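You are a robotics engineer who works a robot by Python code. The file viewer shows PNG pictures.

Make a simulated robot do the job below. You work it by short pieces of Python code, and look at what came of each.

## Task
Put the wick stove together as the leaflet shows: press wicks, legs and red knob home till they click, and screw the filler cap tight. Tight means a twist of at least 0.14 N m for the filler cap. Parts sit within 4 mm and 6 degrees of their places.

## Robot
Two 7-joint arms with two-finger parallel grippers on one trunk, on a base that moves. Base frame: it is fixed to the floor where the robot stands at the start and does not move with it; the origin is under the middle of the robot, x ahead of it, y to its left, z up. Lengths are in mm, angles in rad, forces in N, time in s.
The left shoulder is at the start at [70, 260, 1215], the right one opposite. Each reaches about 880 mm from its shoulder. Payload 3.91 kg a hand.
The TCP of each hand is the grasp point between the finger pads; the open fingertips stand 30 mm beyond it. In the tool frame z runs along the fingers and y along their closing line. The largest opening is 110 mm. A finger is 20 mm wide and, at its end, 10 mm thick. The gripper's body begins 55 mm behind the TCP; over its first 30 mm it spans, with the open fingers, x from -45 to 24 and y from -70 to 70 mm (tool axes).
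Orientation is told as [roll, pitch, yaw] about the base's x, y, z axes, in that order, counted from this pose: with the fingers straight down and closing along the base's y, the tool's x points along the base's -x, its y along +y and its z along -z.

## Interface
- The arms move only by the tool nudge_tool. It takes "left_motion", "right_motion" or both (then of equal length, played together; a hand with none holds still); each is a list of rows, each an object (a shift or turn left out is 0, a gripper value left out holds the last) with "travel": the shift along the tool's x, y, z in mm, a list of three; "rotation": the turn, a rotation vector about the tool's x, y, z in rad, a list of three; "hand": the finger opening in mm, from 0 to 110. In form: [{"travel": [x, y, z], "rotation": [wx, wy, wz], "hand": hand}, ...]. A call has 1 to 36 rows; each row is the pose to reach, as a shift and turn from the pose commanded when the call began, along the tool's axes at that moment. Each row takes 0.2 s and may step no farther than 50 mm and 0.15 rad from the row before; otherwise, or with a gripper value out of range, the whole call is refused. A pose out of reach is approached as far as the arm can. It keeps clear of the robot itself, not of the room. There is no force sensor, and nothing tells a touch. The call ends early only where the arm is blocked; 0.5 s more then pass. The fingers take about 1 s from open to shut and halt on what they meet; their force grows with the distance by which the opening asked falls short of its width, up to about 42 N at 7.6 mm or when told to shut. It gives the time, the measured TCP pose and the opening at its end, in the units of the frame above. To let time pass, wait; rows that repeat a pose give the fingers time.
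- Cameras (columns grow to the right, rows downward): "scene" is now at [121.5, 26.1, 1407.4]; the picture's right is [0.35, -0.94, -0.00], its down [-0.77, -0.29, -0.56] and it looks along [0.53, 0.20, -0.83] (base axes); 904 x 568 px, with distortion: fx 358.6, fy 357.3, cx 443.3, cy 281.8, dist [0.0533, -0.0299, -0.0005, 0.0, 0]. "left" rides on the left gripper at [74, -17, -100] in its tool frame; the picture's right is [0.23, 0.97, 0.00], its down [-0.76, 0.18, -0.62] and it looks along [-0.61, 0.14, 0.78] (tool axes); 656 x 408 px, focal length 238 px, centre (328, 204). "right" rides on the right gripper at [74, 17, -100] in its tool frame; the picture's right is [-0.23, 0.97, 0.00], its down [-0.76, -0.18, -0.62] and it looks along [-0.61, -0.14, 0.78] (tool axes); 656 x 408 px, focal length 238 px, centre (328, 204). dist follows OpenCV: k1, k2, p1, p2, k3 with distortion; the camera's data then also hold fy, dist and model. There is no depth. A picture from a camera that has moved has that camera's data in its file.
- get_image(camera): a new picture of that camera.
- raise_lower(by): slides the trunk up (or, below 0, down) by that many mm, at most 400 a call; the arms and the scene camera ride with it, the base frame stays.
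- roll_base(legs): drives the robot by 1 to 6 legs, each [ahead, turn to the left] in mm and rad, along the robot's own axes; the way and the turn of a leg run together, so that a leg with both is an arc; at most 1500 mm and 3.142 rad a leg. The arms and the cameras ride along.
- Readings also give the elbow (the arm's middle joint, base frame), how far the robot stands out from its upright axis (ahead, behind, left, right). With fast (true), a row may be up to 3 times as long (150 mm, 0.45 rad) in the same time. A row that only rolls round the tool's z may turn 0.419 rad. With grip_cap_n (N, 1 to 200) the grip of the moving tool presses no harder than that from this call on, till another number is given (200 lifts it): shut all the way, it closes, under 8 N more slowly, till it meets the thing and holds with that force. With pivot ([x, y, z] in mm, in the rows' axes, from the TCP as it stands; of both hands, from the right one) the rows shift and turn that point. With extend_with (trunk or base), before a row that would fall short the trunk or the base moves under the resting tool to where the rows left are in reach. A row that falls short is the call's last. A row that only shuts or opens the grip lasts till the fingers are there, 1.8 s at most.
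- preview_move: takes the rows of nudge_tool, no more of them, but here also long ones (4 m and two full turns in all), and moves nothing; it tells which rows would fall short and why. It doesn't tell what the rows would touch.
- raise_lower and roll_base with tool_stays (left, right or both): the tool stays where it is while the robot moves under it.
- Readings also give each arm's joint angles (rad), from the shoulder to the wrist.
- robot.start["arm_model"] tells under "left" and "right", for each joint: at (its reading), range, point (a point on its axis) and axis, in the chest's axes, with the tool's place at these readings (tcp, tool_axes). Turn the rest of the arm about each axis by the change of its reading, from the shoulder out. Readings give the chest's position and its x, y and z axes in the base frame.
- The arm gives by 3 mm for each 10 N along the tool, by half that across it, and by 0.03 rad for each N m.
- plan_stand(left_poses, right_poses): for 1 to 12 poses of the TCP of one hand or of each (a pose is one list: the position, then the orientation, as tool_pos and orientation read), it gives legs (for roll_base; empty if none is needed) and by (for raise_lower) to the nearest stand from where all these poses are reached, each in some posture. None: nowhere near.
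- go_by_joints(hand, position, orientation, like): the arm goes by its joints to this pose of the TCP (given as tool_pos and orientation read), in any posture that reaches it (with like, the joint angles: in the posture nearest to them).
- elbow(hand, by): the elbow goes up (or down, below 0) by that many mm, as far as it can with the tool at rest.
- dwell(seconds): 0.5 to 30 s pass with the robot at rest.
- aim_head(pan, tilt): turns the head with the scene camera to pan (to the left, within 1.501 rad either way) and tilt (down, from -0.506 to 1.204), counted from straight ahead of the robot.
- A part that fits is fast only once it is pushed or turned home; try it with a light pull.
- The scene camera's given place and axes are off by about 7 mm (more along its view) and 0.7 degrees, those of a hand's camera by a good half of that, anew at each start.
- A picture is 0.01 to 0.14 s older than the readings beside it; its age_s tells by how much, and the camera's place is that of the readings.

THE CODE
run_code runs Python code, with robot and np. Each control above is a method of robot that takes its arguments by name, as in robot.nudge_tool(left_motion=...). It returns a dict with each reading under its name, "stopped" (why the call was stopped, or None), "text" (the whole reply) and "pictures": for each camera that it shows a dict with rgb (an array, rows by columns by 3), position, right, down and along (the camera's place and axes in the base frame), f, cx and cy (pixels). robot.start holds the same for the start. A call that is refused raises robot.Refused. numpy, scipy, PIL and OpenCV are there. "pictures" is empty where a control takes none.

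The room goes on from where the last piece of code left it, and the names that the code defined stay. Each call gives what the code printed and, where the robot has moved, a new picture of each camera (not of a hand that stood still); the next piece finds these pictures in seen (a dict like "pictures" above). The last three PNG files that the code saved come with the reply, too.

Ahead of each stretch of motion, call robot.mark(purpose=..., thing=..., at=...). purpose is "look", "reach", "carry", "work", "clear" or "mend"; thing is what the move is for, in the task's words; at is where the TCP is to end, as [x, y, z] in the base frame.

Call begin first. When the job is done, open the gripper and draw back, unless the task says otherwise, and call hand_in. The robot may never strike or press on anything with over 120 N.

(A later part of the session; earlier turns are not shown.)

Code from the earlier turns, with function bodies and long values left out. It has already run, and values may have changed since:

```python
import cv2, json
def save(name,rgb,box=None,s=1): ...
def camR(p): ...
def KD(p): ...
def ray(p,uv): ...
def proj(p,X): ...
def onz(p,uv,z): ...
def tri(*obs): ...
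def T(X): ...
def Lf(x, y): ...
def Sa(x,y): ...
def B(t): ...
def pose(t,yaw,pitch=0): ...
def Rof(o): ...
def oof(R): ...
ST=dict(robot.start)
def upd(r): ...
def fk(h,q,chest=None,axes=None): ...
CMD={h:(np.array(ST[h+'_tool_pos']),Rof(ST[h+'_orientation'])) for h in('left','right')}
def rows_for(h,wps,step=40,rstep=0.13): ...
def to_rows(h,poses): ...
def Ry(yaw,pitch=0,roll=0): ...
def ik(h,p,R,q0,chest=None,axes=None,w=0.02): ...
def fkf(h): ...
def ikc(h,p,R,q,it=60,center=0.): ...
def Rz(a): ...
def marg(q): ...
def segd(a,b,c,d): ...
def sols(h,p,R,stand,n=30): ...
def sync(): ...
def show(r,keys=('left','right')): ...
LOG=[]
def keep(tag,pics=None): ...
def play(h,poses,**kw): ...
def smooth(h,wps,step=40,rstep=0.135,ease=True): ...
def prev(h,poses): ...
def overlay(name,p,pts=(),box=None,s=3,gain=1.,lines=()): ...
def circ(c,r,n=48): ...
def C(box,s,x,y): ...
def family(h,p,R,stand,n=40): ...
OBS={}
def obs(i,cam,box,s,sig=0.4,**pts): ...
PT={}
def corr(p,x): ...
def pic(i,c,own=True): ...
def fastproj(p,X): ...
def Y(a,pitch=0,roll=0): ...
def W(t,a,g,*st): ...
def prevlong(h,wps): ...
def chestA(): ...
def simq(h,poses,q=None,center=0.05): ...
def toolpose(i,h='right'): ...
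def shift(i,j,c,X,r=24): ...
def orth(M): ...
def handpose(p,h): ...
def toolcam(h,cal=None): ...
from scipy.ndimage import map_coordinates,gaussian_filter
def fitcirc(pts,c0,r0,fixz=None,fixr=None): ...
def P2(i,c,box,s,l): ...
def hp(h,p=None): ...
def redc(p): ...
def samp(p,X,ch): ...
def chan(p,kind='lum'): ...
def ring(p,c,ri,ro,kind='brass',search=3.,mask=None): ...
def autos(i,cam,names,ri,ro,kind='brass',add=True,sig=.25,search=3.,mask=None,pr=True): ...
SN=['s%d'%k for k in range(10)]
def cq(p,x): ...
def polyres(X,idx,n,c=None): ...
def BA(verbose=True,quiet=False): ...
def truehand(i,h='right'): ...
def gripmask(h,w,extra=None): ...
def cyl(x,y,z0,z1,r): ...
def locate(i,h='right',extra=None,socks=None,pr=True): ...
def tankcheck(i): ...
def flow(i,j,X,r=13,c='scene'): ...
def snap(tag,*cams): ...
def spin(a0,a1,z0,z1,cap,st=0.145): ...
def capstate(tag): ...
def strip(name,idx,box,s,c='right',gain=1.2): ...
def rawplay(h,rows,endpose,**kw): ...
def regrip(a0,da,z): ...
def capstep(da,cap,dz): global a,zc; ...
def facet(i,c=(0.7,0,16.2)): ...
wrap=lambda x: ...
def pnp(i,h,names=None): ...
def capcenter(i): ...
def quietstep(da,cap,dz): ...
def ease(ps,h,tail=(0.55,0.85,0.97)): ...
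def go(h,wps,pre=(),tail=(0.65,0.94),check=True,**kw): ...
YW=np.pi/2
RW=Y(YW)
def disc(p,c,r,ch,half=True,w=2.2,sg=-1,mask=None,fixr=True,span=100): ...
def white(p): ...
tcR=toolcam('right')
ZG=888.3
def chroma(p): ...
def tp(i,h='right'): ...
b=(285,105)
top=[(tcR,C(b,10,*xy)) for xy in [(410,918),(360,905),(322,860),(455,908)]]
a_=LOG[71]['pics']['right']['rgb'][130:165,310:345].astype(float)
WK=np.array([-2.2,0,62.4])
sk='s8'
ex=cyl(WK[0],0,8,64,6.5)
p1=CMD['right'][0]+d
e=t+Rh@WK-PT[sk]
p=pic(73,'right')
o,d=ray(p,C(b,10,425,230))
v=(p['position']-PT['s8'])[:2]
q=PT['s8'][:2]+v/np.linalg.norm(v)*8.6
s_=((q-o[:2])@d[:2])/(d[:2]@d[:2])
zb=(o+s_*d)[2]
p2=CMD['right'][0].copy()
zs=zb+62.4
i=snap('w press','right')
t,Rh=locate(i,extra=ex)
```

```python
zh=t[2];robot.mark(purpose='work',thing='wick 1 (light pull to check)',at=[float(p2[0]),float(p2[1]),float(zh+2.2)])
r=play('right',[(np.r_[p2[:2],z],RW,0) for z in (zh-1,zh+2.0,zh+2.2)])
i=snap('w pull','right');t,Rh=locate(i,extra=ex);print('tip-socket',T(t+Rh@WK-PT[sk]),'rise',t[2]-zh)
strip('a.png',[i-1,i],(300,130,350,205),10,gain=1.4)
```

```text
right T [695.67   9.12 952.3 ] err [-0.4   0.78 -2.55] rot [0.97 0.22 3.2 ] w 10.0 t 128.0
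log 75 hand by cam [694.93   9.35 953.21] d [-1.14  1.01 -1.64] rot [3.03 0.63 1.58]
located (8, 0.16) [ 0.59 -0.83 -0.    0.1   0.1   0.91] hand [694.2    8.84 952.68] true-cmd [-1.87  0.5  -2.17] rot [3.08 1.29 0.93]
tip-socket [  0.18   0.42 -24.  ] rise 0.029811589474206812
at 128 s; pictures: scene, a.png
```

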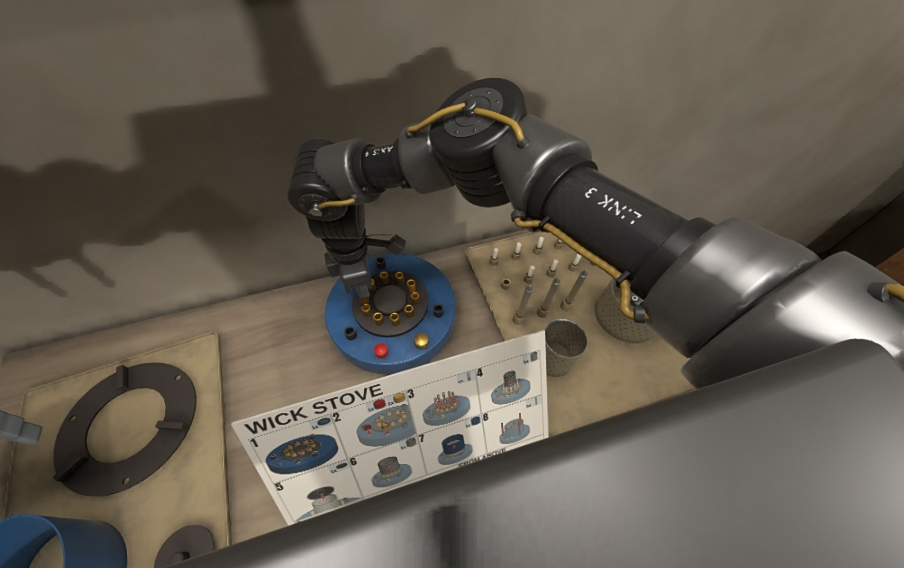

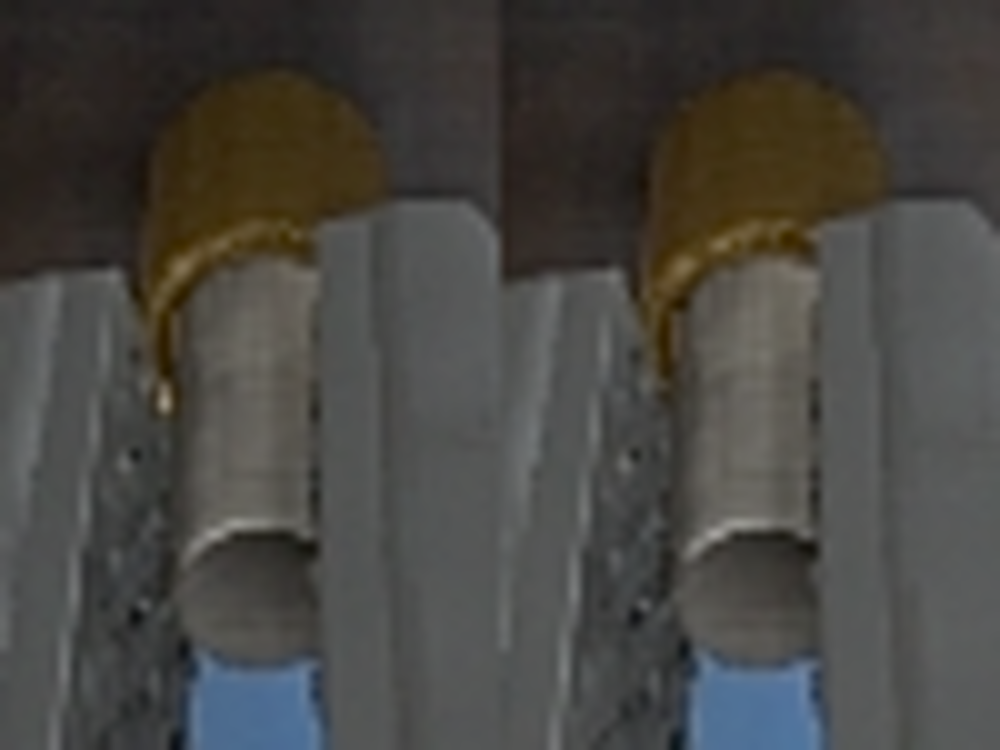

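```python
print('wall',[T(onz(pic(3,'right'),uv,0)).round() for uv in [(120,167),(200,156)]],'table edge',[T(onz(pic(69,'right'),uv,823)).round() for uv in [(100,153),(190,248)]])
p=pic(0,'scene');tp0,tR0=toolpose(0,'left')
for uv in [(508,118),(500,165),(312,118),(330,165)]:
    o,d=ray(p,uv);o=tR0.T@(o-tp0);d=tR0.T@d;print('body',[(o+d*(x-o[0])/d[0]).round() for x in (28,)])
ZT=11.4;WL=51.0;WTOP=877.16
def lum(p): return np.log(p['rgb'].mean(2)+5)
def findwick(i,n):
    p=pic(i,'right');m=gripmask('right',LOG[i]['st']['right_grip_width']);o=disc(p,PT[n],5.4,chroma(p),mask=m);return o
def to_wick(n,label):
    t0=T(CMD['right'][0]);w=T(PT[n])
    robot.mark(purpose='clear',thing=label[0],at=[float(x) for x in B((t0[0],t0[1],985))])
    r=play('right',[(B((t0[0],t0[1],t0[2]-1.5)),RW,20),(B((t0[0],t0[1],t0[2]+14)),RW,21),(B((t0[0],t0[1],984)),RW,22)])
    robot.mark(purpose='reach',thing=label[1],at=[float(x) for x in B((w[0],w[1],ZG))])
    xm=max(0.5*(t0[0]+w[0]),672)
    r=go('right',[W((t0[0]+(xm-t0[0])*.3,t0[1]-45,998),YW,23),W((xm,min(-200,0.5*(t0[1]+w[1])),992),YW,24),W((w[0]+1,w[1]+12,950),YW,24),W((w[0]+1,w[1]-1,922),YW,24)],step=45)
    i=snap(n+' hover','right','scene');o=findwick(i,n);t,Rh=truehand(i);print('found',T(o[0]-PT[n]),o[1:],'in tool',Rh.T@(o[0]-t));return i,o
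def grab(i,o,n):
    t,Rh=truehand(i);p0=CMD['right'][0]+(o[0]-t)*[1,1,0]*0.6
    r=play('right',[(np.r_[p0[:2],z],RW,g) for z,g in ((909,22),(896,20),(889.5,19),(ZG,19),(ZG,0))])
    ig=snap(n+' grip','right');q=tp(ig);o=disc(q,(-0.5,0,ZT),5.5,lum(q),sg=1,span=45,w=3.)
    print('in hand',o,'w',ST['right_grip_width']);return ig,o
for j,n in ((68,'w5'),(68,'w0'),(68,'w1'),(68,'w6'),(69,'w0'),(69,'w1'),(69,'w6')):
    o=findwick(j,n);print(j,n,T(o[0]-PT[n]),o[1:])
```

```text
wall [array([  866., -1994.,     0.]), array([  911., -1456.,     0.])] table edge [array([ 849., -349.,  823.]), array([ 846., -237.,  823.])]
body [array([  28.,  -64., -129.])]
body [array([  28.,  -64., -104.])]
body [array([  28.,   45., -105.])]
body [array([ 28.,  43., -74.])]
68 w5 [ 0.07 -0.11  0.  ] (np.float64(5.399376530430817), 41, np.float64(0.06122131640085193))
68 w0 [0.04 0.03 0.  ] (np.float64(5.400224223712254), 41, np.float64(0.07946243700559386))
68 w1 [0.27 0.06 0.  ] (np.float64(5.400361347901659), 41, np.float64(0.07158114014313277))
68 w6 [0.5  0.15 0.  ] (np.float64(5.401430133255966), 41, np.float64(0.2232583291534347))
69 w0 [0.48 0.65 0.  ] (np.float64(5.399713261129022), 41, np.float64(0.08871545170487005))
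69 w1 [0.64 0.05 0.  ] (np.float64(5.400031900381856), 41, np.float64(0.04869551995934307))
69 w6 [0.15 0.28 0.  ] (np.float64(5.401221136825084), 41, np.float64(0.08513506027547146))
at 128 s; pictures: none, as the robot has not moved
```

```python
i,o=to_wick('w6',('wick 1','wick 2'))
overlay('a.png',pic(i,'right'),[o[0]],(230,90,420,220),6,1.2)
if np.linalg.norm((o[0]-PT['w6'])[:2])<3 and o[3]<.25:
    ig,oh=grab(i,o,'w6');overlay('b.png',tp(ig),[oh[0]],(285,105,375,215),8,1.2,[circ(oh[0],5.5)])
```

```text
right T [697.09   9.51 983.6 ] err [ 1.02  1.17 -0.4 ] rot [0.97 0.22 3.2 ] w 21.4 t 129.0
right T [ 681.56 -376.14  921.3 ] err [-0.67  0.08 -0.7 ] rot [-0.97 -0.22 -0.8 ] w 23.5 t 131.9
log 76 hand by cam [ 681.64 -375.84  921.15] d [-0.58  0.38 -0.85] rot [-0.68 -0.27  0.07]
found [ 0.21 -0.45  0.  ] (np.float64(5.398840685549153), 41, np.float64(0.08379022660389124)) in tool [-0.2   0.22 43.99]
right T [ 683.48 -376.27  889.3 ] err [ 1.38 -0.16  1.  ] rot [-0.97 -0.22 -0.8 ] w 10.5 t 133.5
log 77 hand by cam [ 680.32 -376.05  888.68] d [-1.78  0.07  0.38] rot [-1.2   1.89  0.65]
code75:11: RuntimeWarning: invalid value encountered in scalar divide
  gg=np.clip(gr[j]-.6*gr[j,m],0,None);E.append((c+D[j]*(gg@rr/gg.sum()))[:2])
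Traceback (most recent call last):
  File "code83", line 5, in <module>
    ig,oh=grab(i,o,'w6');overlay('b.png',tp(ig),[oh[0]],(285,105,375,215),8,1.2,[circ(oh[0],5.5)])
          ~~~~^^^^^^^^^^
  File "code82", line 21, in grab
    ig=snap(n+' grip','right');q=tp(ig);o=disc(q,(-0.5,0,ZT),5.5,lum(q),sg=1,span=45,w=3.)
                                          ~~~~^^^^^^^^^^^^^^^^^^^^^^^^^^^^^^^^^^^^^^^^^^^^
  File "code75", line 13, in disc
    E=np.array(E);s=least_squares(lambda x:np.r_[np.linalg.norm(E-x[:2],axis=1)-x[2],(30 if fixr else .3)*(x[2]-r)],np.r_[c[:2],r],loss='cauchy',f_scale=.2);c[:2]=s.x[:2]
                    ~~~~~~~~~~~~~^^^^^^^^^^^^^^^^^^^^^^^^^^^^^^^^^^^^^^^^^^^^^^^^^^^^^^^^^^^^^^^^^^^^^^^^^^^^^^^^^^^^^^^^^^^^^^^^^^^^^^^^^^^^^^^^^^^^^^^^^^^
ValueError: Residuals are not finite in the initial point.
at 134 s; pictures: scene, right, a.png
```

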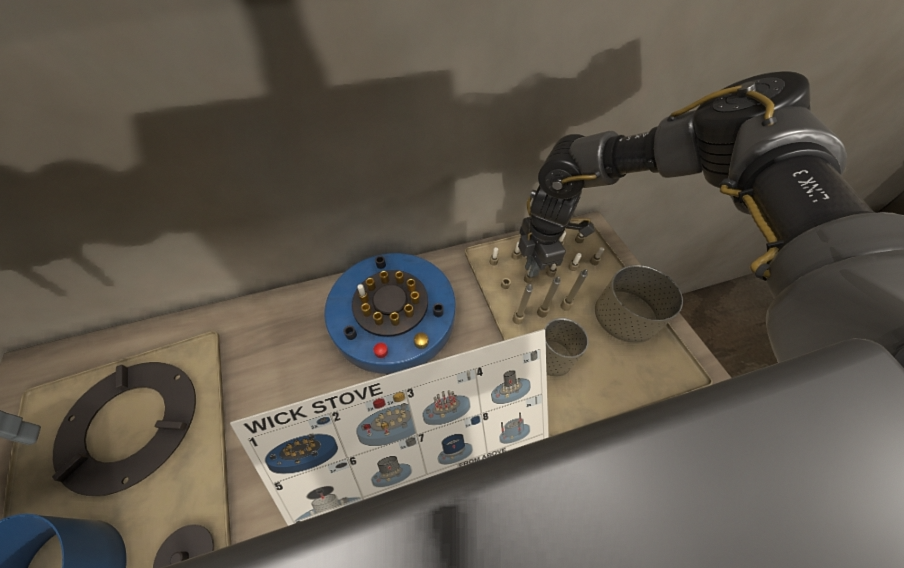

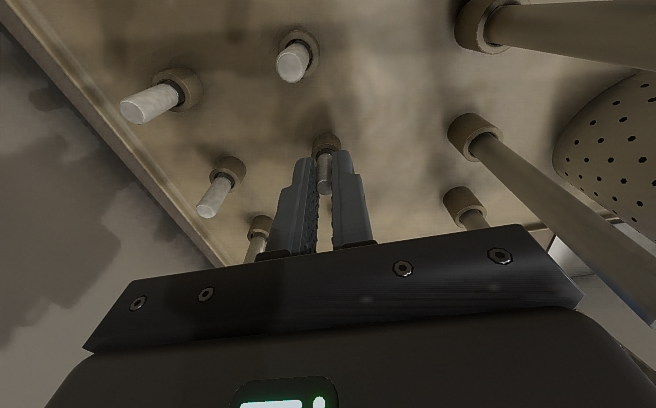

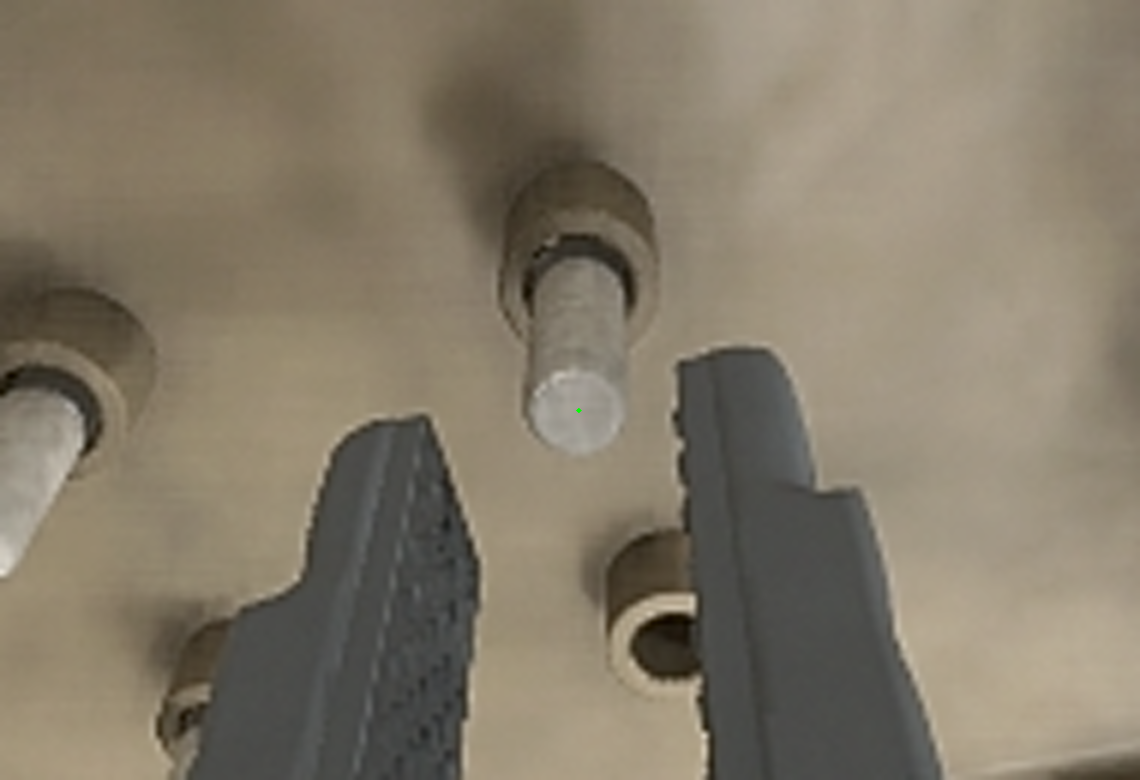

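```python
def arcx(q,z,r,angs,sg,ch,rng=(-5,4)):
    ch=gaussian_filter(ch,.5);xs=np.arange(*rng,.04);an=np.radians(angs);D=np.c_[np.cos(an),np.sin(an),0*an]
    Cc=np.c_[xs,0*xs,0*xs+z];v=lambda rr:samp(q,Cc[:,None]+D[None]*rr,ch)[0]
    sc=gaussian_filter((sg*(v(r+.45)-v(r-.45))).mean(1),2);m=np.argmax(sc);g=np.clip(sc-.7*sc[m],0,None)*(np.abs(xs-xs[m])<1)
    return float((g@xs/(g.sum()+1e-12)).round(2)),float(sc[m].round(2))
def inhand(j,zt=ZT):
    q=tp(j);L_=lum(q);return arcx(q,zt,5.5,np.arange(165,225,4),1,L_),arcx(q,zt+30.1,5.4,np.arange(-35,40,4),-1,L_)
for j in (70,71,72,73,77): print(j,inhand(j))
strip('a.png',[70,77],(300,130,350,205),10,gain=1.4)
```

```text
70 ((-2.28, 0.44), (-2.0, 0.62))
71 ((-2.27, 0.59), (-2.08, 0.66))
72 ((-2.26, 0.38), (-2.07, 0.71))
73 ((-2.27, 0.36), (-2.06, 0.64))
77 ((-0.93, 0.31), (-0.65, 0.64))
at 134 s; pictures: a.png
```

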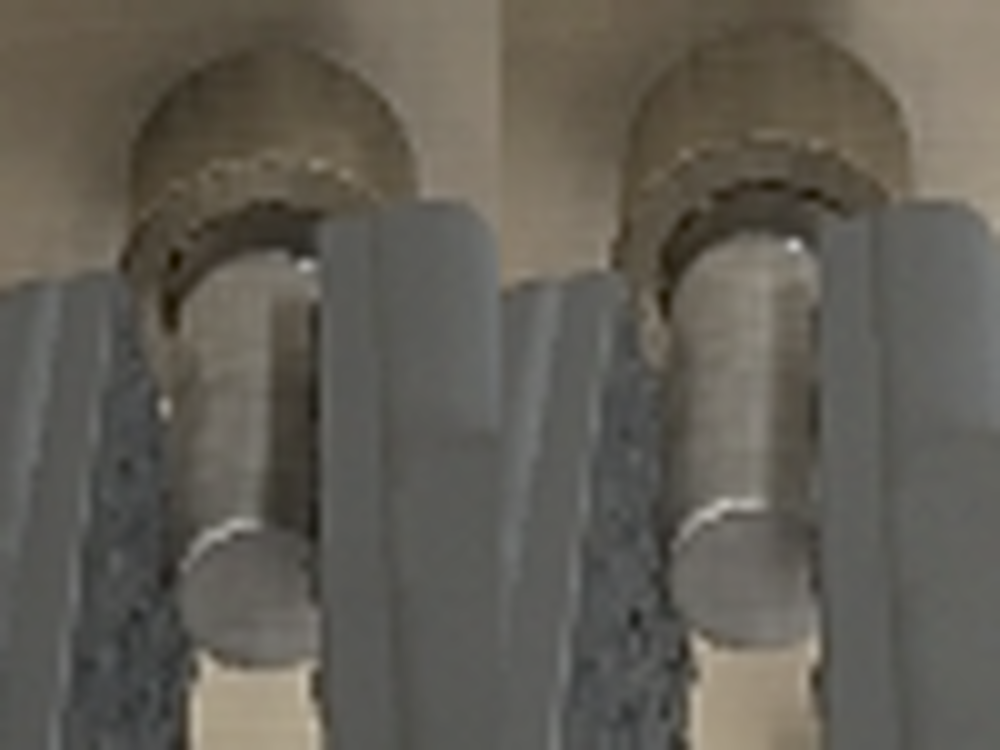

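```python
PLACED=['s8'];TS=-24.0
def worldmask(p,pts,m):
    u=fastproj(p,pts)
    if np.abs(u).max()<5000 and ((pts-p['position'])@p['along']).min()>5: cv2.fillConvexPoly(m,cv2.convexHull(np.round(u).astype(np.int32)),1)
def locate2(i,extra,target=None,pr=True):
    h='right';m0=gripmask(h,LOG[i]['st'][h+'_grip_width'],extra)
    for search in(3.0,0.8):
        m=m0.copy();p=pic(i,h)
        for n in PLACED: worldmask(p,cyl(*PT[n][:2],PT[n][2]+1,PT[n][2]+27.5,6.3),m)
        for k in [k for k in OBS if k[:2]==(i,h)]: del OBS[k]
        for n in SN+['g0','g1','g2']:
            u=fastproj(p,PT[n][None])[0]
            if n in PLACED or not(-5<u[0]<660 and -5<u[1]<300): continue
            if n==target and search>1: continue
            try: o=ring(p,PT[n],*((6.35,8.55,'brass') if n[0]=='s' else (7.1,10.1,'r')),search if n!=target else 0,m)
            except ValueError: o=None
            if o is not None and o[3]>=(30 if n==target else 48) and o[4]<.2: OBS[(i,h,n)]=(fastproj(p,o[0][None])[0],(.25 if n[0]=='s' else .35))
        for n in PLACED:
            X=PT[n]+[0,0,27];PT['t'+n]=X;u=fastproj(p,X[None])[0]
            if not(8<u[0]<648 and 8<u[1]<300) or m0[int(u[1]),int(u[0])]: continue
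            try: o=disc(p,X,5.4,lum(p),mask=m0,w=2.2 if search>1 else 1.2)
            except ValueError: o=None
            if o is not None and o[2]>=32 and o[3]<.13: OBS[(i,h,'t'+n)]=(fastproj(p,o[0][None])[0],.5)
        res=pnp(i,h)
    t,Rh=truehand(i,h)
    if pr: print('  loc',res,[k[2] for k in OBS if k[:2]==(i,h)],'true-cmd',T(t-CMD[h][0]))
    return t,Rh
BIAS=np.array([-1.6,0.2,0.7])
def carry(ig,sk,label):
    global WK,ex
    (xt,_),(xb,_)=inhand(ig);print('inhand',xt,xb);assert abs(xb-xt-0.25)<0.6 and abs(xb)<4
    WK=np.array([xb+0.25,0.15,62.4]);ex=cyl(WK[0],0,8,64,6.3)
    p0=CMD['right'][0].copy();t0=T(p0);tg=T(PT[sk]+[0,0,3.5]-RW@WK)-BIAS
    robot.mark(purpose='carry',thing=label,at=[float(x) for x in B(tg-[0,0,27.5])])
    xm=max(.5*(t0[0]+tg[0]),670)
    r=go('right',[W((t0[0],t0[1]+10,962),YW,0),W((xm,min(-190,.5*(t0[1]+tg[1])),1016),YW,0),W((tg[0],tg[1]-22,1018),YW,0),W((tg[0],tg[1],1002),YW,0),W(tg,YW,0)],pre=[(p0+[0,0,z],RW,0) for z in (8,28)],step=45,tail=(0.6,0.88,0.98))
    i=snap('hover '+sk,'right');t,Rh=locate2(i,ex,sk);e=t+Rh@WK-PT[sk];print('hover tip-socket',T(e),'inhand',inhand(i));return i,e
def enter(e,sk):
    p2=CMD['right'][0]-e*[1,1,0];dz=e[2]-3.5
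    r=play('right',[(p2-[0,0,z+dz],RW,0) for z in (0.8,3.5,7,10,10.5)])
    i=snap('in '+sk,'right');t,Rh=locate2(i,ex,sk);e=t+Rh@WK-PT[sk];print('in tip-socket',T(e));return i,e
def press(e,sk,label,over=8.):
    p2=CMD['right'][0]-e*[1,1,0]*.5;zs=PT[sk][2]+TS+62.4
    robot.mark(purpose='work',thing=label+' (press home)',at=[float(p2[0]),float(p2[1]),float(zs)])
    r=play('right',[(np.r_[p2[:2],z],RW,0) for z in (961,zs+2,zs-2,zs-over+1.5,zs-over)])
    i=snap('press '+sk,'right');t,Rh=locate2(i,ex,sk);e=t+Rh@WK-PT[sk];print('press tip-socket',T(e),'inhand',inhand(i)[0]);zh=t[2]
    if abs(e[2]-TS)>1.2: print('NOT AT SEAT');return i,None
    robot.mark(purpose='work',thing=label+' (light pull to check)',at=[float(p2[0]),float(p2[1]),float(zh+2.3)])
    r=play('right',[(np.r_[p2[:2],z],RW,0) for z in (zh-1,zh+2.1,zh+2.3)])
    i=snap('pull '+sk,'right');t,Rh=locate2(i,ex,sk);print('pull tip-socket',T(t+Rh@WK-PT[sk]),'RISE %.2f'%(t[2]-zh),'inhand',inhand(i)[0]);return i,t[2]-zh
def insert(ig,sk,label):
    i,e=carry(ig,sk,label);ii=[i]
    ok=False
    if np.linalg.norm(e[:2])<2.5 and 1.5<e[2]<6:
        i,e=enter(e,sk);ii.append(i)
        if e[2]<-5.5 and np.linalg.norm(e[:2])<1.3:
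            i,rise=press(e,sk,label);ii+=[i-1,i];ok=rise is not None and rise<0.6
    strip('c.png',ii,(295,120,355,205),6,gain=1.4)
    if ok: PLACED.append(sk)
    print('OK' if ok else 'CHECK');return ok
ok=insert(77,'s7','wick 2')
```

```text
inhand -0.93 -0.65
right T [662.56  11.47 979.9 ] err [0.1  1.23 0.4 ] rot [0.97 0.22 0.2 ] w 10.5 t 137.1
log 78 hand by cam [661.57  11.57 980.51] d [-0.89  1.33  1.  ] rot [ 3.7  -1.87  0.9 ]
  loc (7, 0.13) ['s0', 's1', 's5', 's6', 's7', 's9', 'g0'] true-cmd [-1.43  0.21  0.93]
hover tip-socket [0.24 0.21 3.74] inhand ((-0.93, 0.37), (-0.72, 0.64))
right T [661.63  10.55 968.5 ] err [-0.58  0.52 -0.27] rot [6.38 3.51 0.21] w 10.5 t 138.5
log 79 hand by cam [660.77  10.45 970.36] d [-1.44  0.42  1.59] rot [7.77 1.23 2.62]
  loc (6, 0.15) ['s0', 's1', 's5', 's6', 's9', 'g0'] true-cmd [-1.7  -0.4   0.46]
in tip-socket [-0.41 -0.35 -7.47]
right T [661.6   10.87 953.  ] err [-0.81  0.66  8.3 ] rot [-0.22  0.97 -0.8 ] w 10.5 t 139.8
log 80 hand by cam [661.54  10.72 952.35] d [-0.87  0.52  7.65] rot [ 0.51 -0.84 -1.65]
  loc (6, 0.17) ['s0', 's1', 's5', 's6', 's9', 'g0'] true-cmd [-1.63  0.39  7.6 ]
press tip-socket [ -0.02   0.18 -24.4 ] inhand (-0.95, 0.31)
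right T [662.87  10.58 954.6 ] err [ 0.45  0.37 -0.01] rot [-0.45  1.95 -0.8 ] w 10.5 t 140.9
log 81 hand by cam [660.83  11.4  954.78] d [-1.58  1.19  0.17] rot [-0.01  1.37  1.49]
  loc (7, 0.16) ['s0', 's1', 's5', 's6', 's9', 'g0', 'g2'] true-cmd [-1.19  0.38 -0.98]
pull tip-socket [  0.31   0.16 -23.08] RISE 1.32 inhand (-0.93, 0.34)
CHECK
at 141 s; pictures: scene, right, c.png
```

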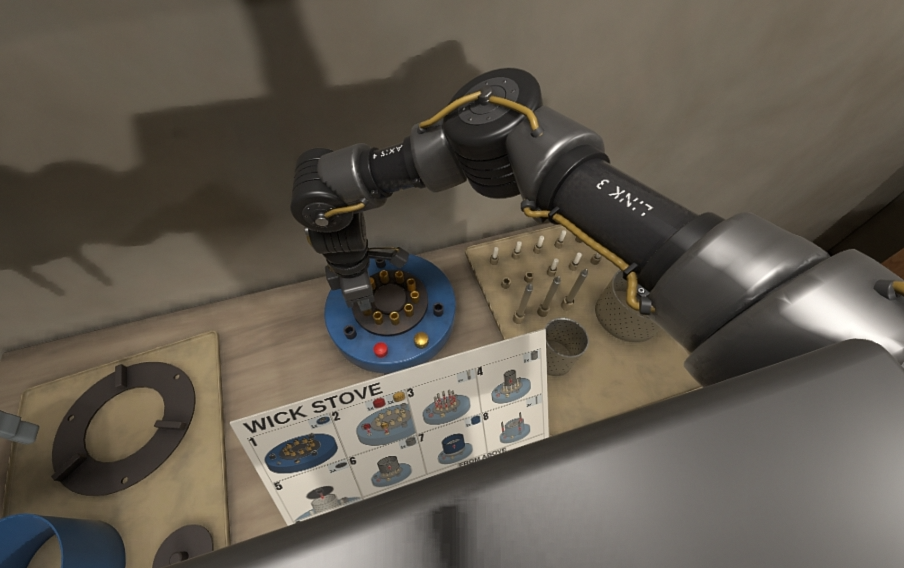

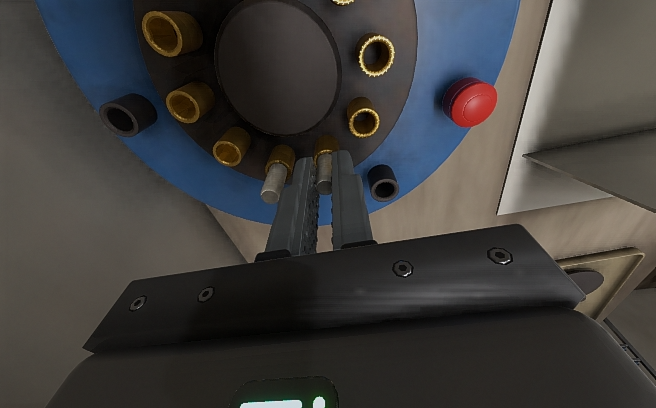

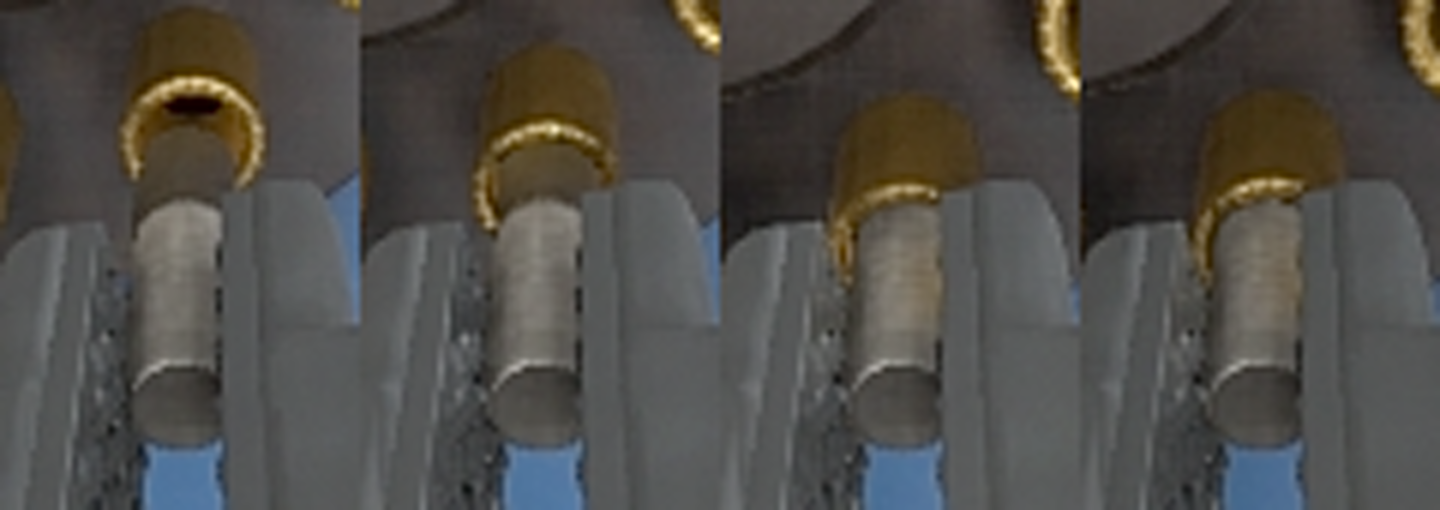

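```python
def again(sk,label,over=9.5):
    p2=CMD['right'][0].copy();zt=PT[sk][2]+62.4
    robot.mark(purpose='mend',thing=label+' (lift clear, press home again)',at=[float(p2[0]),float(p2[1]),float(zt+TS)])
    r=play('right',[(np.r_[p2[:2],zt+z],RW,0) for z in (-12,4,12,12,6,3.3,2.8)])
    i=snap('rehover '+sk,'right');t,Rh=locate2(i,ex,sk);e=t+Rh@WK-PT[sk];print('hover tip-socket',T(e),'inhand',inhand(i));ii=[i];ok=False
    if np.linalg.norm(e[:2])<2.5 and 1.5<e[2]<6:
        i,e=enter(e,sk);ii.append(i)
        if e[2]<-5.5 and np.linalg.norm(e[:2])<1.3:
            i,rise=press(e,sk,label,over);ii+=[i-1,i];ok=rise is not None and rise<0.5
    strip('c.png',ii,(295,120,355,205),6,gain=1.4)
    if ok: PLACED.append(sk)
    print('OK' if ok else 'CHECK');return ok
ok=again('s7','wick 2')
```

```text
right T [662.47   9.74 978.6 ] err [ 0.06 -0.46 -0.9 ] rot [0.  0.  1.2] w 10.5 t 142.6
log 82 hand by cam [661.42  11.47 979.63] d [-1.    1.27  0.13] rot [ 1.61 -0.81  1.81]
  loc (7, 0.1) ['s0', 's1', 's5', 's6', 's7', 's9', 'g0'] true-cmd [-1.27  0.27  0.24]
hover tip-socket [0.34 0.12 3.04] inhand ((-0.93, 0.37), (-0.68, 0.69))
right T [661.52  11.4  970.  ] err [-0.55  1.31  0.53] rot [0.  0.  1.2] w 10.5 t 143.8
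log 83 hand by cam [660.78  10.01 970.33] d [-1.29 -0.07  0.87] rot [-0.56  1.54  0.7 ]
  loc (6, 0.16) ['s0', 's1', 's5', 's6', 's9', 'g0'] true-cmd [-1.54  0.72  0.63]
in tip-socket [-0.38  0.38 -6.61]
right T [661.94  10.99 952.8 ] err [-0.32  1.1   9.6 ] rot [-0.53 -2.17  0.2 ] w 10.5 t 144.9
log 84 hand by cam [661.52  10.18 952.13] d [-0.74  0.28  8.92] rot [ 0.26 -0.47 -2.1 ]
  loc (6, 0.19) ['s0', 's1', 's5', 's6', 's9', 'g0'] true-cmd [-1.45  0.71  9.05]
press tip-socket [  0.01   0.22 -24.45] inhand (-0.93, 0.32)
right T [662.01  10.87 952.8 ] err [-0.25  0.98 -1.76] rot [-0.97 -0.22  0.2 ] w 10.5 t 145.5
log 85 hand by cam [661.62  11.28 953.2 ] d [-0.64  1.38 -1.36] rot [1.94 2.67 0.59]
  loc (6, 0.21) ['s0', 's1', 's5', 's6', 's9', 'g0'] true-cmd [-1.31  0.65 -2.09]
pull tip-socket [ -0.04   0.21 -24.24] RISE 0.21 inhand (-0.92, 0.33)
OK
at 146 s; pictures: scene, c.png
```

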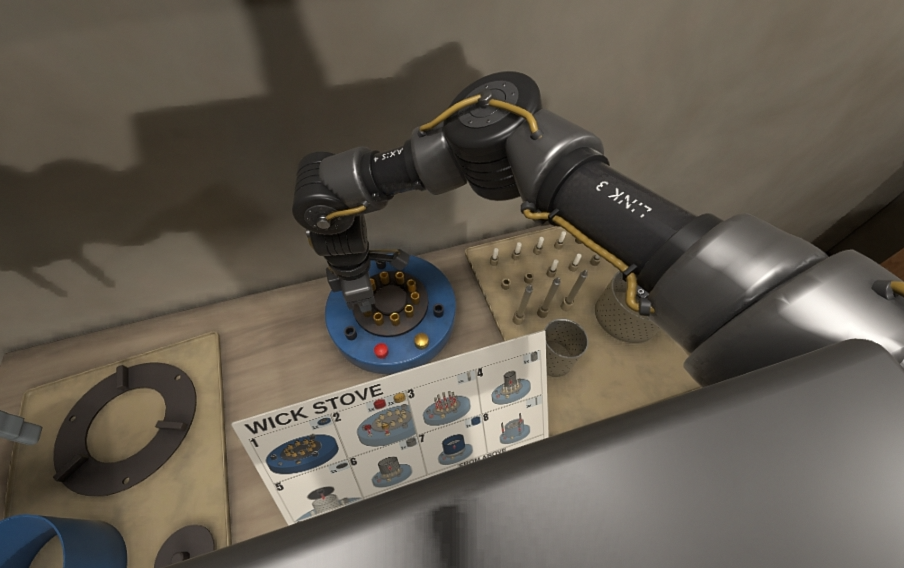

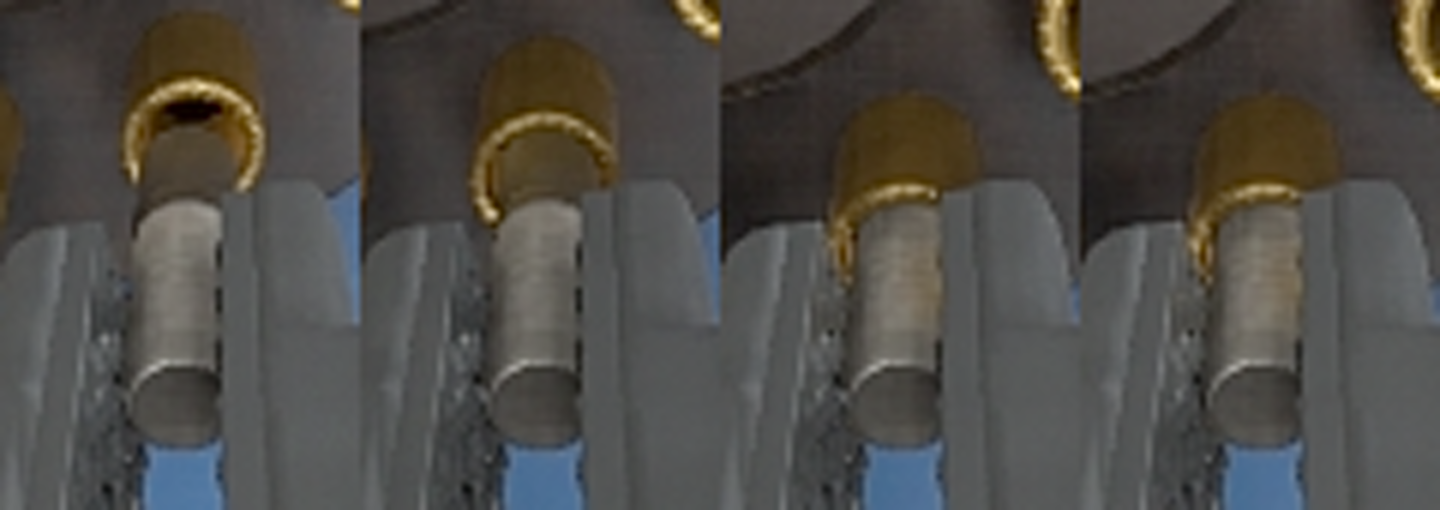

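```python
z0=truehand(84)[0][2];p2=CMD['right'][0].copy()
r=play('right',[(np.r_[p2[:2],z0+3.2],RW,0)])
i=snap('pull more','right');t,Rh=locate2(i,ex,'s7');print('RISE',t[2]-z0)
def press(e,sk,label,over=9.):
    p2=CMD['right'][0]-e*[1,1,0]*.5;zs=PT[sk][2]+TS+62.4
    robot.mark(purpose='work',thing=label+' (press home)',at=[float(p2[0]),float(p2[1]),float(zs)])
    r=play('right',[(np.r_[p2[:2],z],RW,0) for z in (961,zs+2,zs-2,zs-over+1.5,zs-over)])
    i=snap('press '+sk,'right');t,Rh=locate2(i,ex,sk);e=t+Rh@WK-PT[sk];print('press tip-socket',T(e),'inhand',inhand(i)[0]);zh=t[2]
    if abs(e[2]-TS)>1.2: print('NOT AT SEAT');return i,None
    robot.mark(purpose='work',thing=label+' (light pull to check)',at=[float(p2[0]),float(p2[1]),float(zh+3)])
    r=play('right',[(np.r_[p2[:2],z],RW,0) for z in (zh-1,zh+2.8,zh+3.1)])
    i=snap('pull '+sk,'right');t,Rh=locate2(i,ex,sk);print('pull tip-socket',T(t+Rh@WK-PT[sk]),'RISE %.2f'%(t[2]-zh),'inhand',inhand(i)[0]);return i,t[2]-zh
```

```text
right T [662.38  10.69 954.7 ] err [ 0.12  0.79 -0.76] rot [-1.12  4.87  0.2 ] w 10.5 t 146.1
log 86 hand by cam [661.61   9.64 954.6 ] d [-0.65 -0.26 -0.86] rot [ 1.76  1.74 -0.22]
  loc (7, 0.15) ['s0', 's1', 's5', 's6', 's9', 'g0', 'g2'] true-cmd [-0.92  0.54 -1.07]
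RISE 2.1274558175456377
at 146 s; pictures: scene
```

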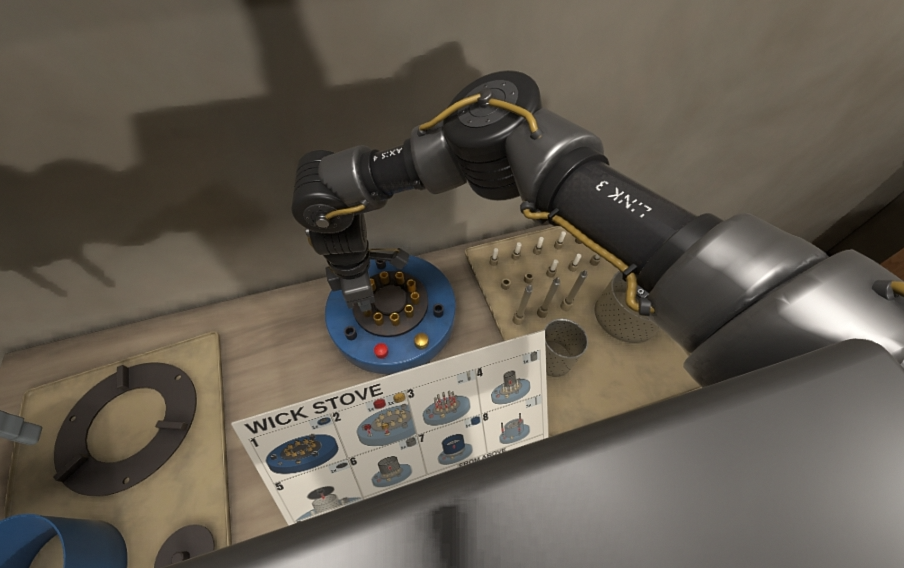

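```python
PLACED.remove('s7')
def press(e,sk,label,over=8.,cap=2.):
    p2=CMD['right'][0]-e*[1,1,0]*.5;zs=PT[sk][2]+TS+62.4
    robot.mark(purpose='work',thing=label+' (press home)',at=[float(p2[0]),float(p2[1]),float(zs)])
    r=play('right',[(np.r_[p2[:2],z],RW,0) for z in (961,zs+2,zs-2,zs-over+1.5,zs-over,zs-3,zs-1.2)])
    i=snap('press '+sk,'right');t,Rh=locate2(i,ex,sk);e=t+Rh@WK-PT[sk];x0=inhand(i)[0][0];print('press tip-socket',T(e),'inhand',inhand(i)[0]);zh=t[2]
    if abs(e[2]-TS)>1.2: print('NOT AT SEAT');return i,None
    robot.mark(purpose='work',thing=label+' (light pull to check)',at=[float(p2[0]),float(p2[1]),float(zh+6)])
    r=play('right',[(np.r_[p2[:2],z],RW,0) for z in (zh-.6,zh-.3,zh,zh+1.5,zh+3.5,zh+5.5,zh+6)],grip_cap_n=cap)
    i=snap('pull '+sk,'right');t,Rh=locate2(i,ex,sk);up=t[2]-zh
    q=tp(i);L_=lum(q);zz=np.arange(ZT-2,ZT+9,.1);an=np.radians(np.arange(165,225,4));D=np.c_[np.cos(an),np.sin(an),0*an];ch=gaussian_filter(L_,.5)
    Cc=np.c_[0*zz+x0,0*zz,zz];sc=(samp(q,Cc[:,None]+D[None]*5.95,ch)[0]-samp(q,Cc[:,None]+D[None]*5.05,ch)[0]).mean(1);slid=zz[np.argmax(sc)]-ZT
    print('hand up %.2f slid %.2f (%.2f) RISE %.2f'%(up,slid,sc.max(),up-slid),'w',ST['right_grip_width']);return i,(up-slid if up>3 else None)
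def again(sk,label,over=8.):
    p2=CMD['right'][0].copy();zt=PT[sk][2]+62.4
    robot.mark(purpose='mend',thing=label+' (lift clear, press home again)',at=[float(p2[0]),float(p2[1]),float(zt+TS)])
    r=play('right',[(np.r_[p2[:2],zt+z],RW,0) for z in (-12,4,12,6,3.3,2.8)],grip_cap_n=200)
    i=snap('rehover '+sk,'right');t,Rh=locate2(i,ex,sk);e=t+Rh@WK-PT[sk];print('hover tip-socket',T(e),'inhand',inhand(i));ii=[i];ok=False
    if np.linalg.norm(e[:2])<2.5 and 1.5<e[2]<6:
        i,e=enter(e,sk);ii.append(i)
        if e[2]<-5.5 and np.linalg.norm(e[:2])<1.3:
            i,rise=press(e,sk,label,over);ii+=[i-1,i];ok=rise is not None and rise<0.9
    strip('c.png',ii,(295,120,355,205),6,gain=1.4)
    if ok: PLACED.append(sk)
    print('OK' if ok else 'CHECK');return ok
ok=again('s7','wick 2')
```

```text
right T [661.75   9.29 978.5 ] err [-0.51 -0.61 -1.  ] rot [ 1.2  -0.75  0.2 ] w 10.5 t 147.6
log 87 hand by cam [661.44   9.4  978.95] d [-0.82 -0.5  -0.56] rot [0.89 1.17 0.99]
  loc (6, 0.11) ['s0', 's1', 's5', 's6', 's9', 'g0'] true-cmd [-1.01 -0.08 -0.42]
hover tip-socket [ 0.32 -0.54  2.38] inhand ((-0.9, 0.4), (-0.65, 0.67))
right T [662.93  12.2  970.8 ] err [0.99 1.77 0.68] rot [ 1.2  -0.75  0.2 ] w 10.5 t 148.7
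log 88 hand by cam [661.69  11.41 970.73] d [-0.25  0.98  0.61] rot [ 1.58 -0.9   2.23]
  loc (6, 0.15) ['s0', 's1', 's5', 's6', 's9', 'g0'] true-cmd [-1.45  0.41  0.96]
in tip-socket [-0.33  0.5  -5.62]
right T [661.48   9.87 952.4 ] err [-0.63 -0.31  0.9 ] rot [ 1.2  -0.75  0.2 ] w 10.5 t 150.4
log 89 hand by cam [660.58  10.99 953.09] d [-1.52  0.81  1.59] rot [1.49 1.19 0.69]
  loc (6, 0.15) ['s0', 's1', 's5', 's6', 's9', 'g0'] true-cmd [-1.19  0.41  0.85]
press tip-socket [  0.02   0.23 -24.35] inhand (-0.93, 0.33)
right T [662.14  10.54 958.1 ] err [ 0.04  0.35 -0.26] rot [0.08 4.12 1.21] w 11.4 t 152.1
log 90 hand by cam [661.24  12.41 959.81] d [-0.86  2.22  1.45] rot [-1.83  3.27  1.19]
  loc (7, 0.17) ['s0', 's1', 's5', 's6', 's9', 'g0', 'g2'] true-cmd [-0.77  0.12 -0.33]
hand up 5.67 slid -0.00 (0.34) RISE 5.67 w 11.4
CHECK
at 152 s; pictures: scene, right, c.png
```

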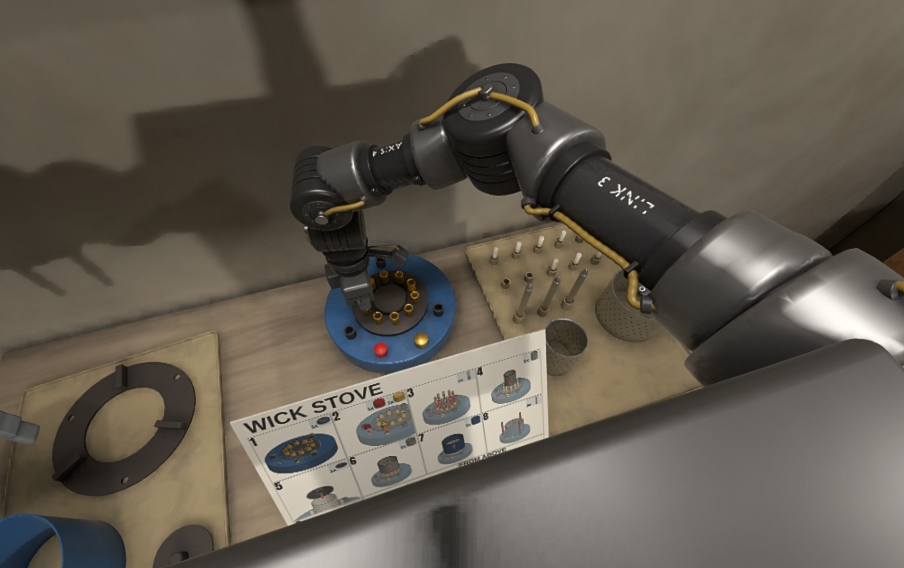

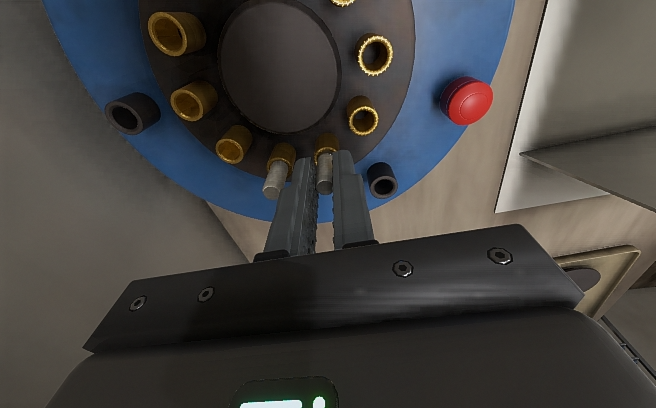

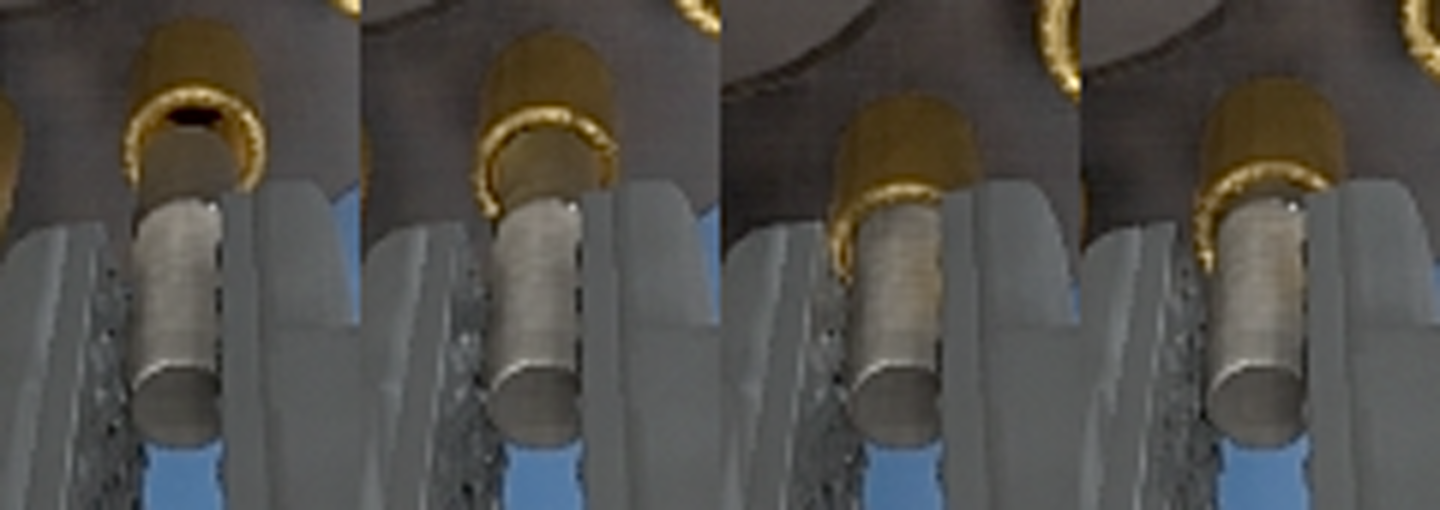

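```python
robot.mark(purpose='mend',thing='wick 2 (find out why it does not catch)',at=[float(x) for x in CMD['right'][0]])
p2=CMD['right'][0].copy();res=[]
for zs_ in ([-1,-2,-2.5],[-1.0],[0.0]):
    r=play('right',[(p2+[0,0,z],RW,0) for z in zs_],grip_cap_n=200)
    i=snap('dead','right');t,Rh=locate2(i,ex,'s7');res.append((round(CMD['right'][0][2],2),round(t[2],2)))
print(res)
p=pic(i,'right');o=disc(p,PT['s8']+[0,0,27],5.4,lum(p));print('wick1 top',o and (T(o[0]-PT['s8']),o[1:]))
overlay('a.png',p,[],(240,120,400,220),9,1.4,[circ(PT['s8']+[0,0,27],5.4),circ(PT['s8'],8.55),circ(PT['s8']-[0,0,24],8.55),circ(PT['s6']-[0,0,24],8.55)])
```

```text
right T [662.29  10.3  956.4 ] err [0.19 0.11 0.54] rot [-1.87  3.67  1.2 ] w 10.4 t 153.1
log 91 hand by cam [662.43  10.55 955.45] d [ 0.33  0.37 -0.41] rot [-1.25  3.28  1.42]
  loc (7, 0.17) ['s0', 's1', 's5', 's6', 's9', 'g0', 'g2'] true-cmd [-0.64  0.39  0.6 ]
right T [661.9   10.39 957.6 ] err [-0.2   0.2   0.24] rot [-1.87  3.67  1.2 ] w 10.4 t 153.7
log 92 hand by cam [661.12  11.77 957.55] d [-0.98  1.58  0.19] rot [-1.09  4.31  0.7 ]
  loc (7, 0.17) ['s0', 's1', 's5', 's6', 's9', 'g0', 'g2'] true-cmd [-0.67  0.51 -0.61]
right T [661.54  10.16 957.1 ] err [-0.56 -0.02 -1.26] rot [-2.32  5.62  1.2 ] w 10.4 t 154.2
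log 93 hand by cam [662.15  10.64 957.07] d [ 0.05  0.46 -1.29] rot [-0.75  4.38  1.1 ]
  loc (7, 0.13) ['s0', 's1', 's5', 's6', 's9', 'g0', 'g2'] true-cmd [-0.68  0.64 -0.71]
[(np.float64(955.86), np.float64(956.46)), (np.float64(957.36), np.float64(956.75)), (np.float64(958.36), np.float64(957.64))]
wick1 top (array([ 0.47,  0.26, 27.  ]), (np.float64(5.400327052811691), 41, np.float64(0.16645867928014368)))
at 154 s; pictures: scene, a.png
```

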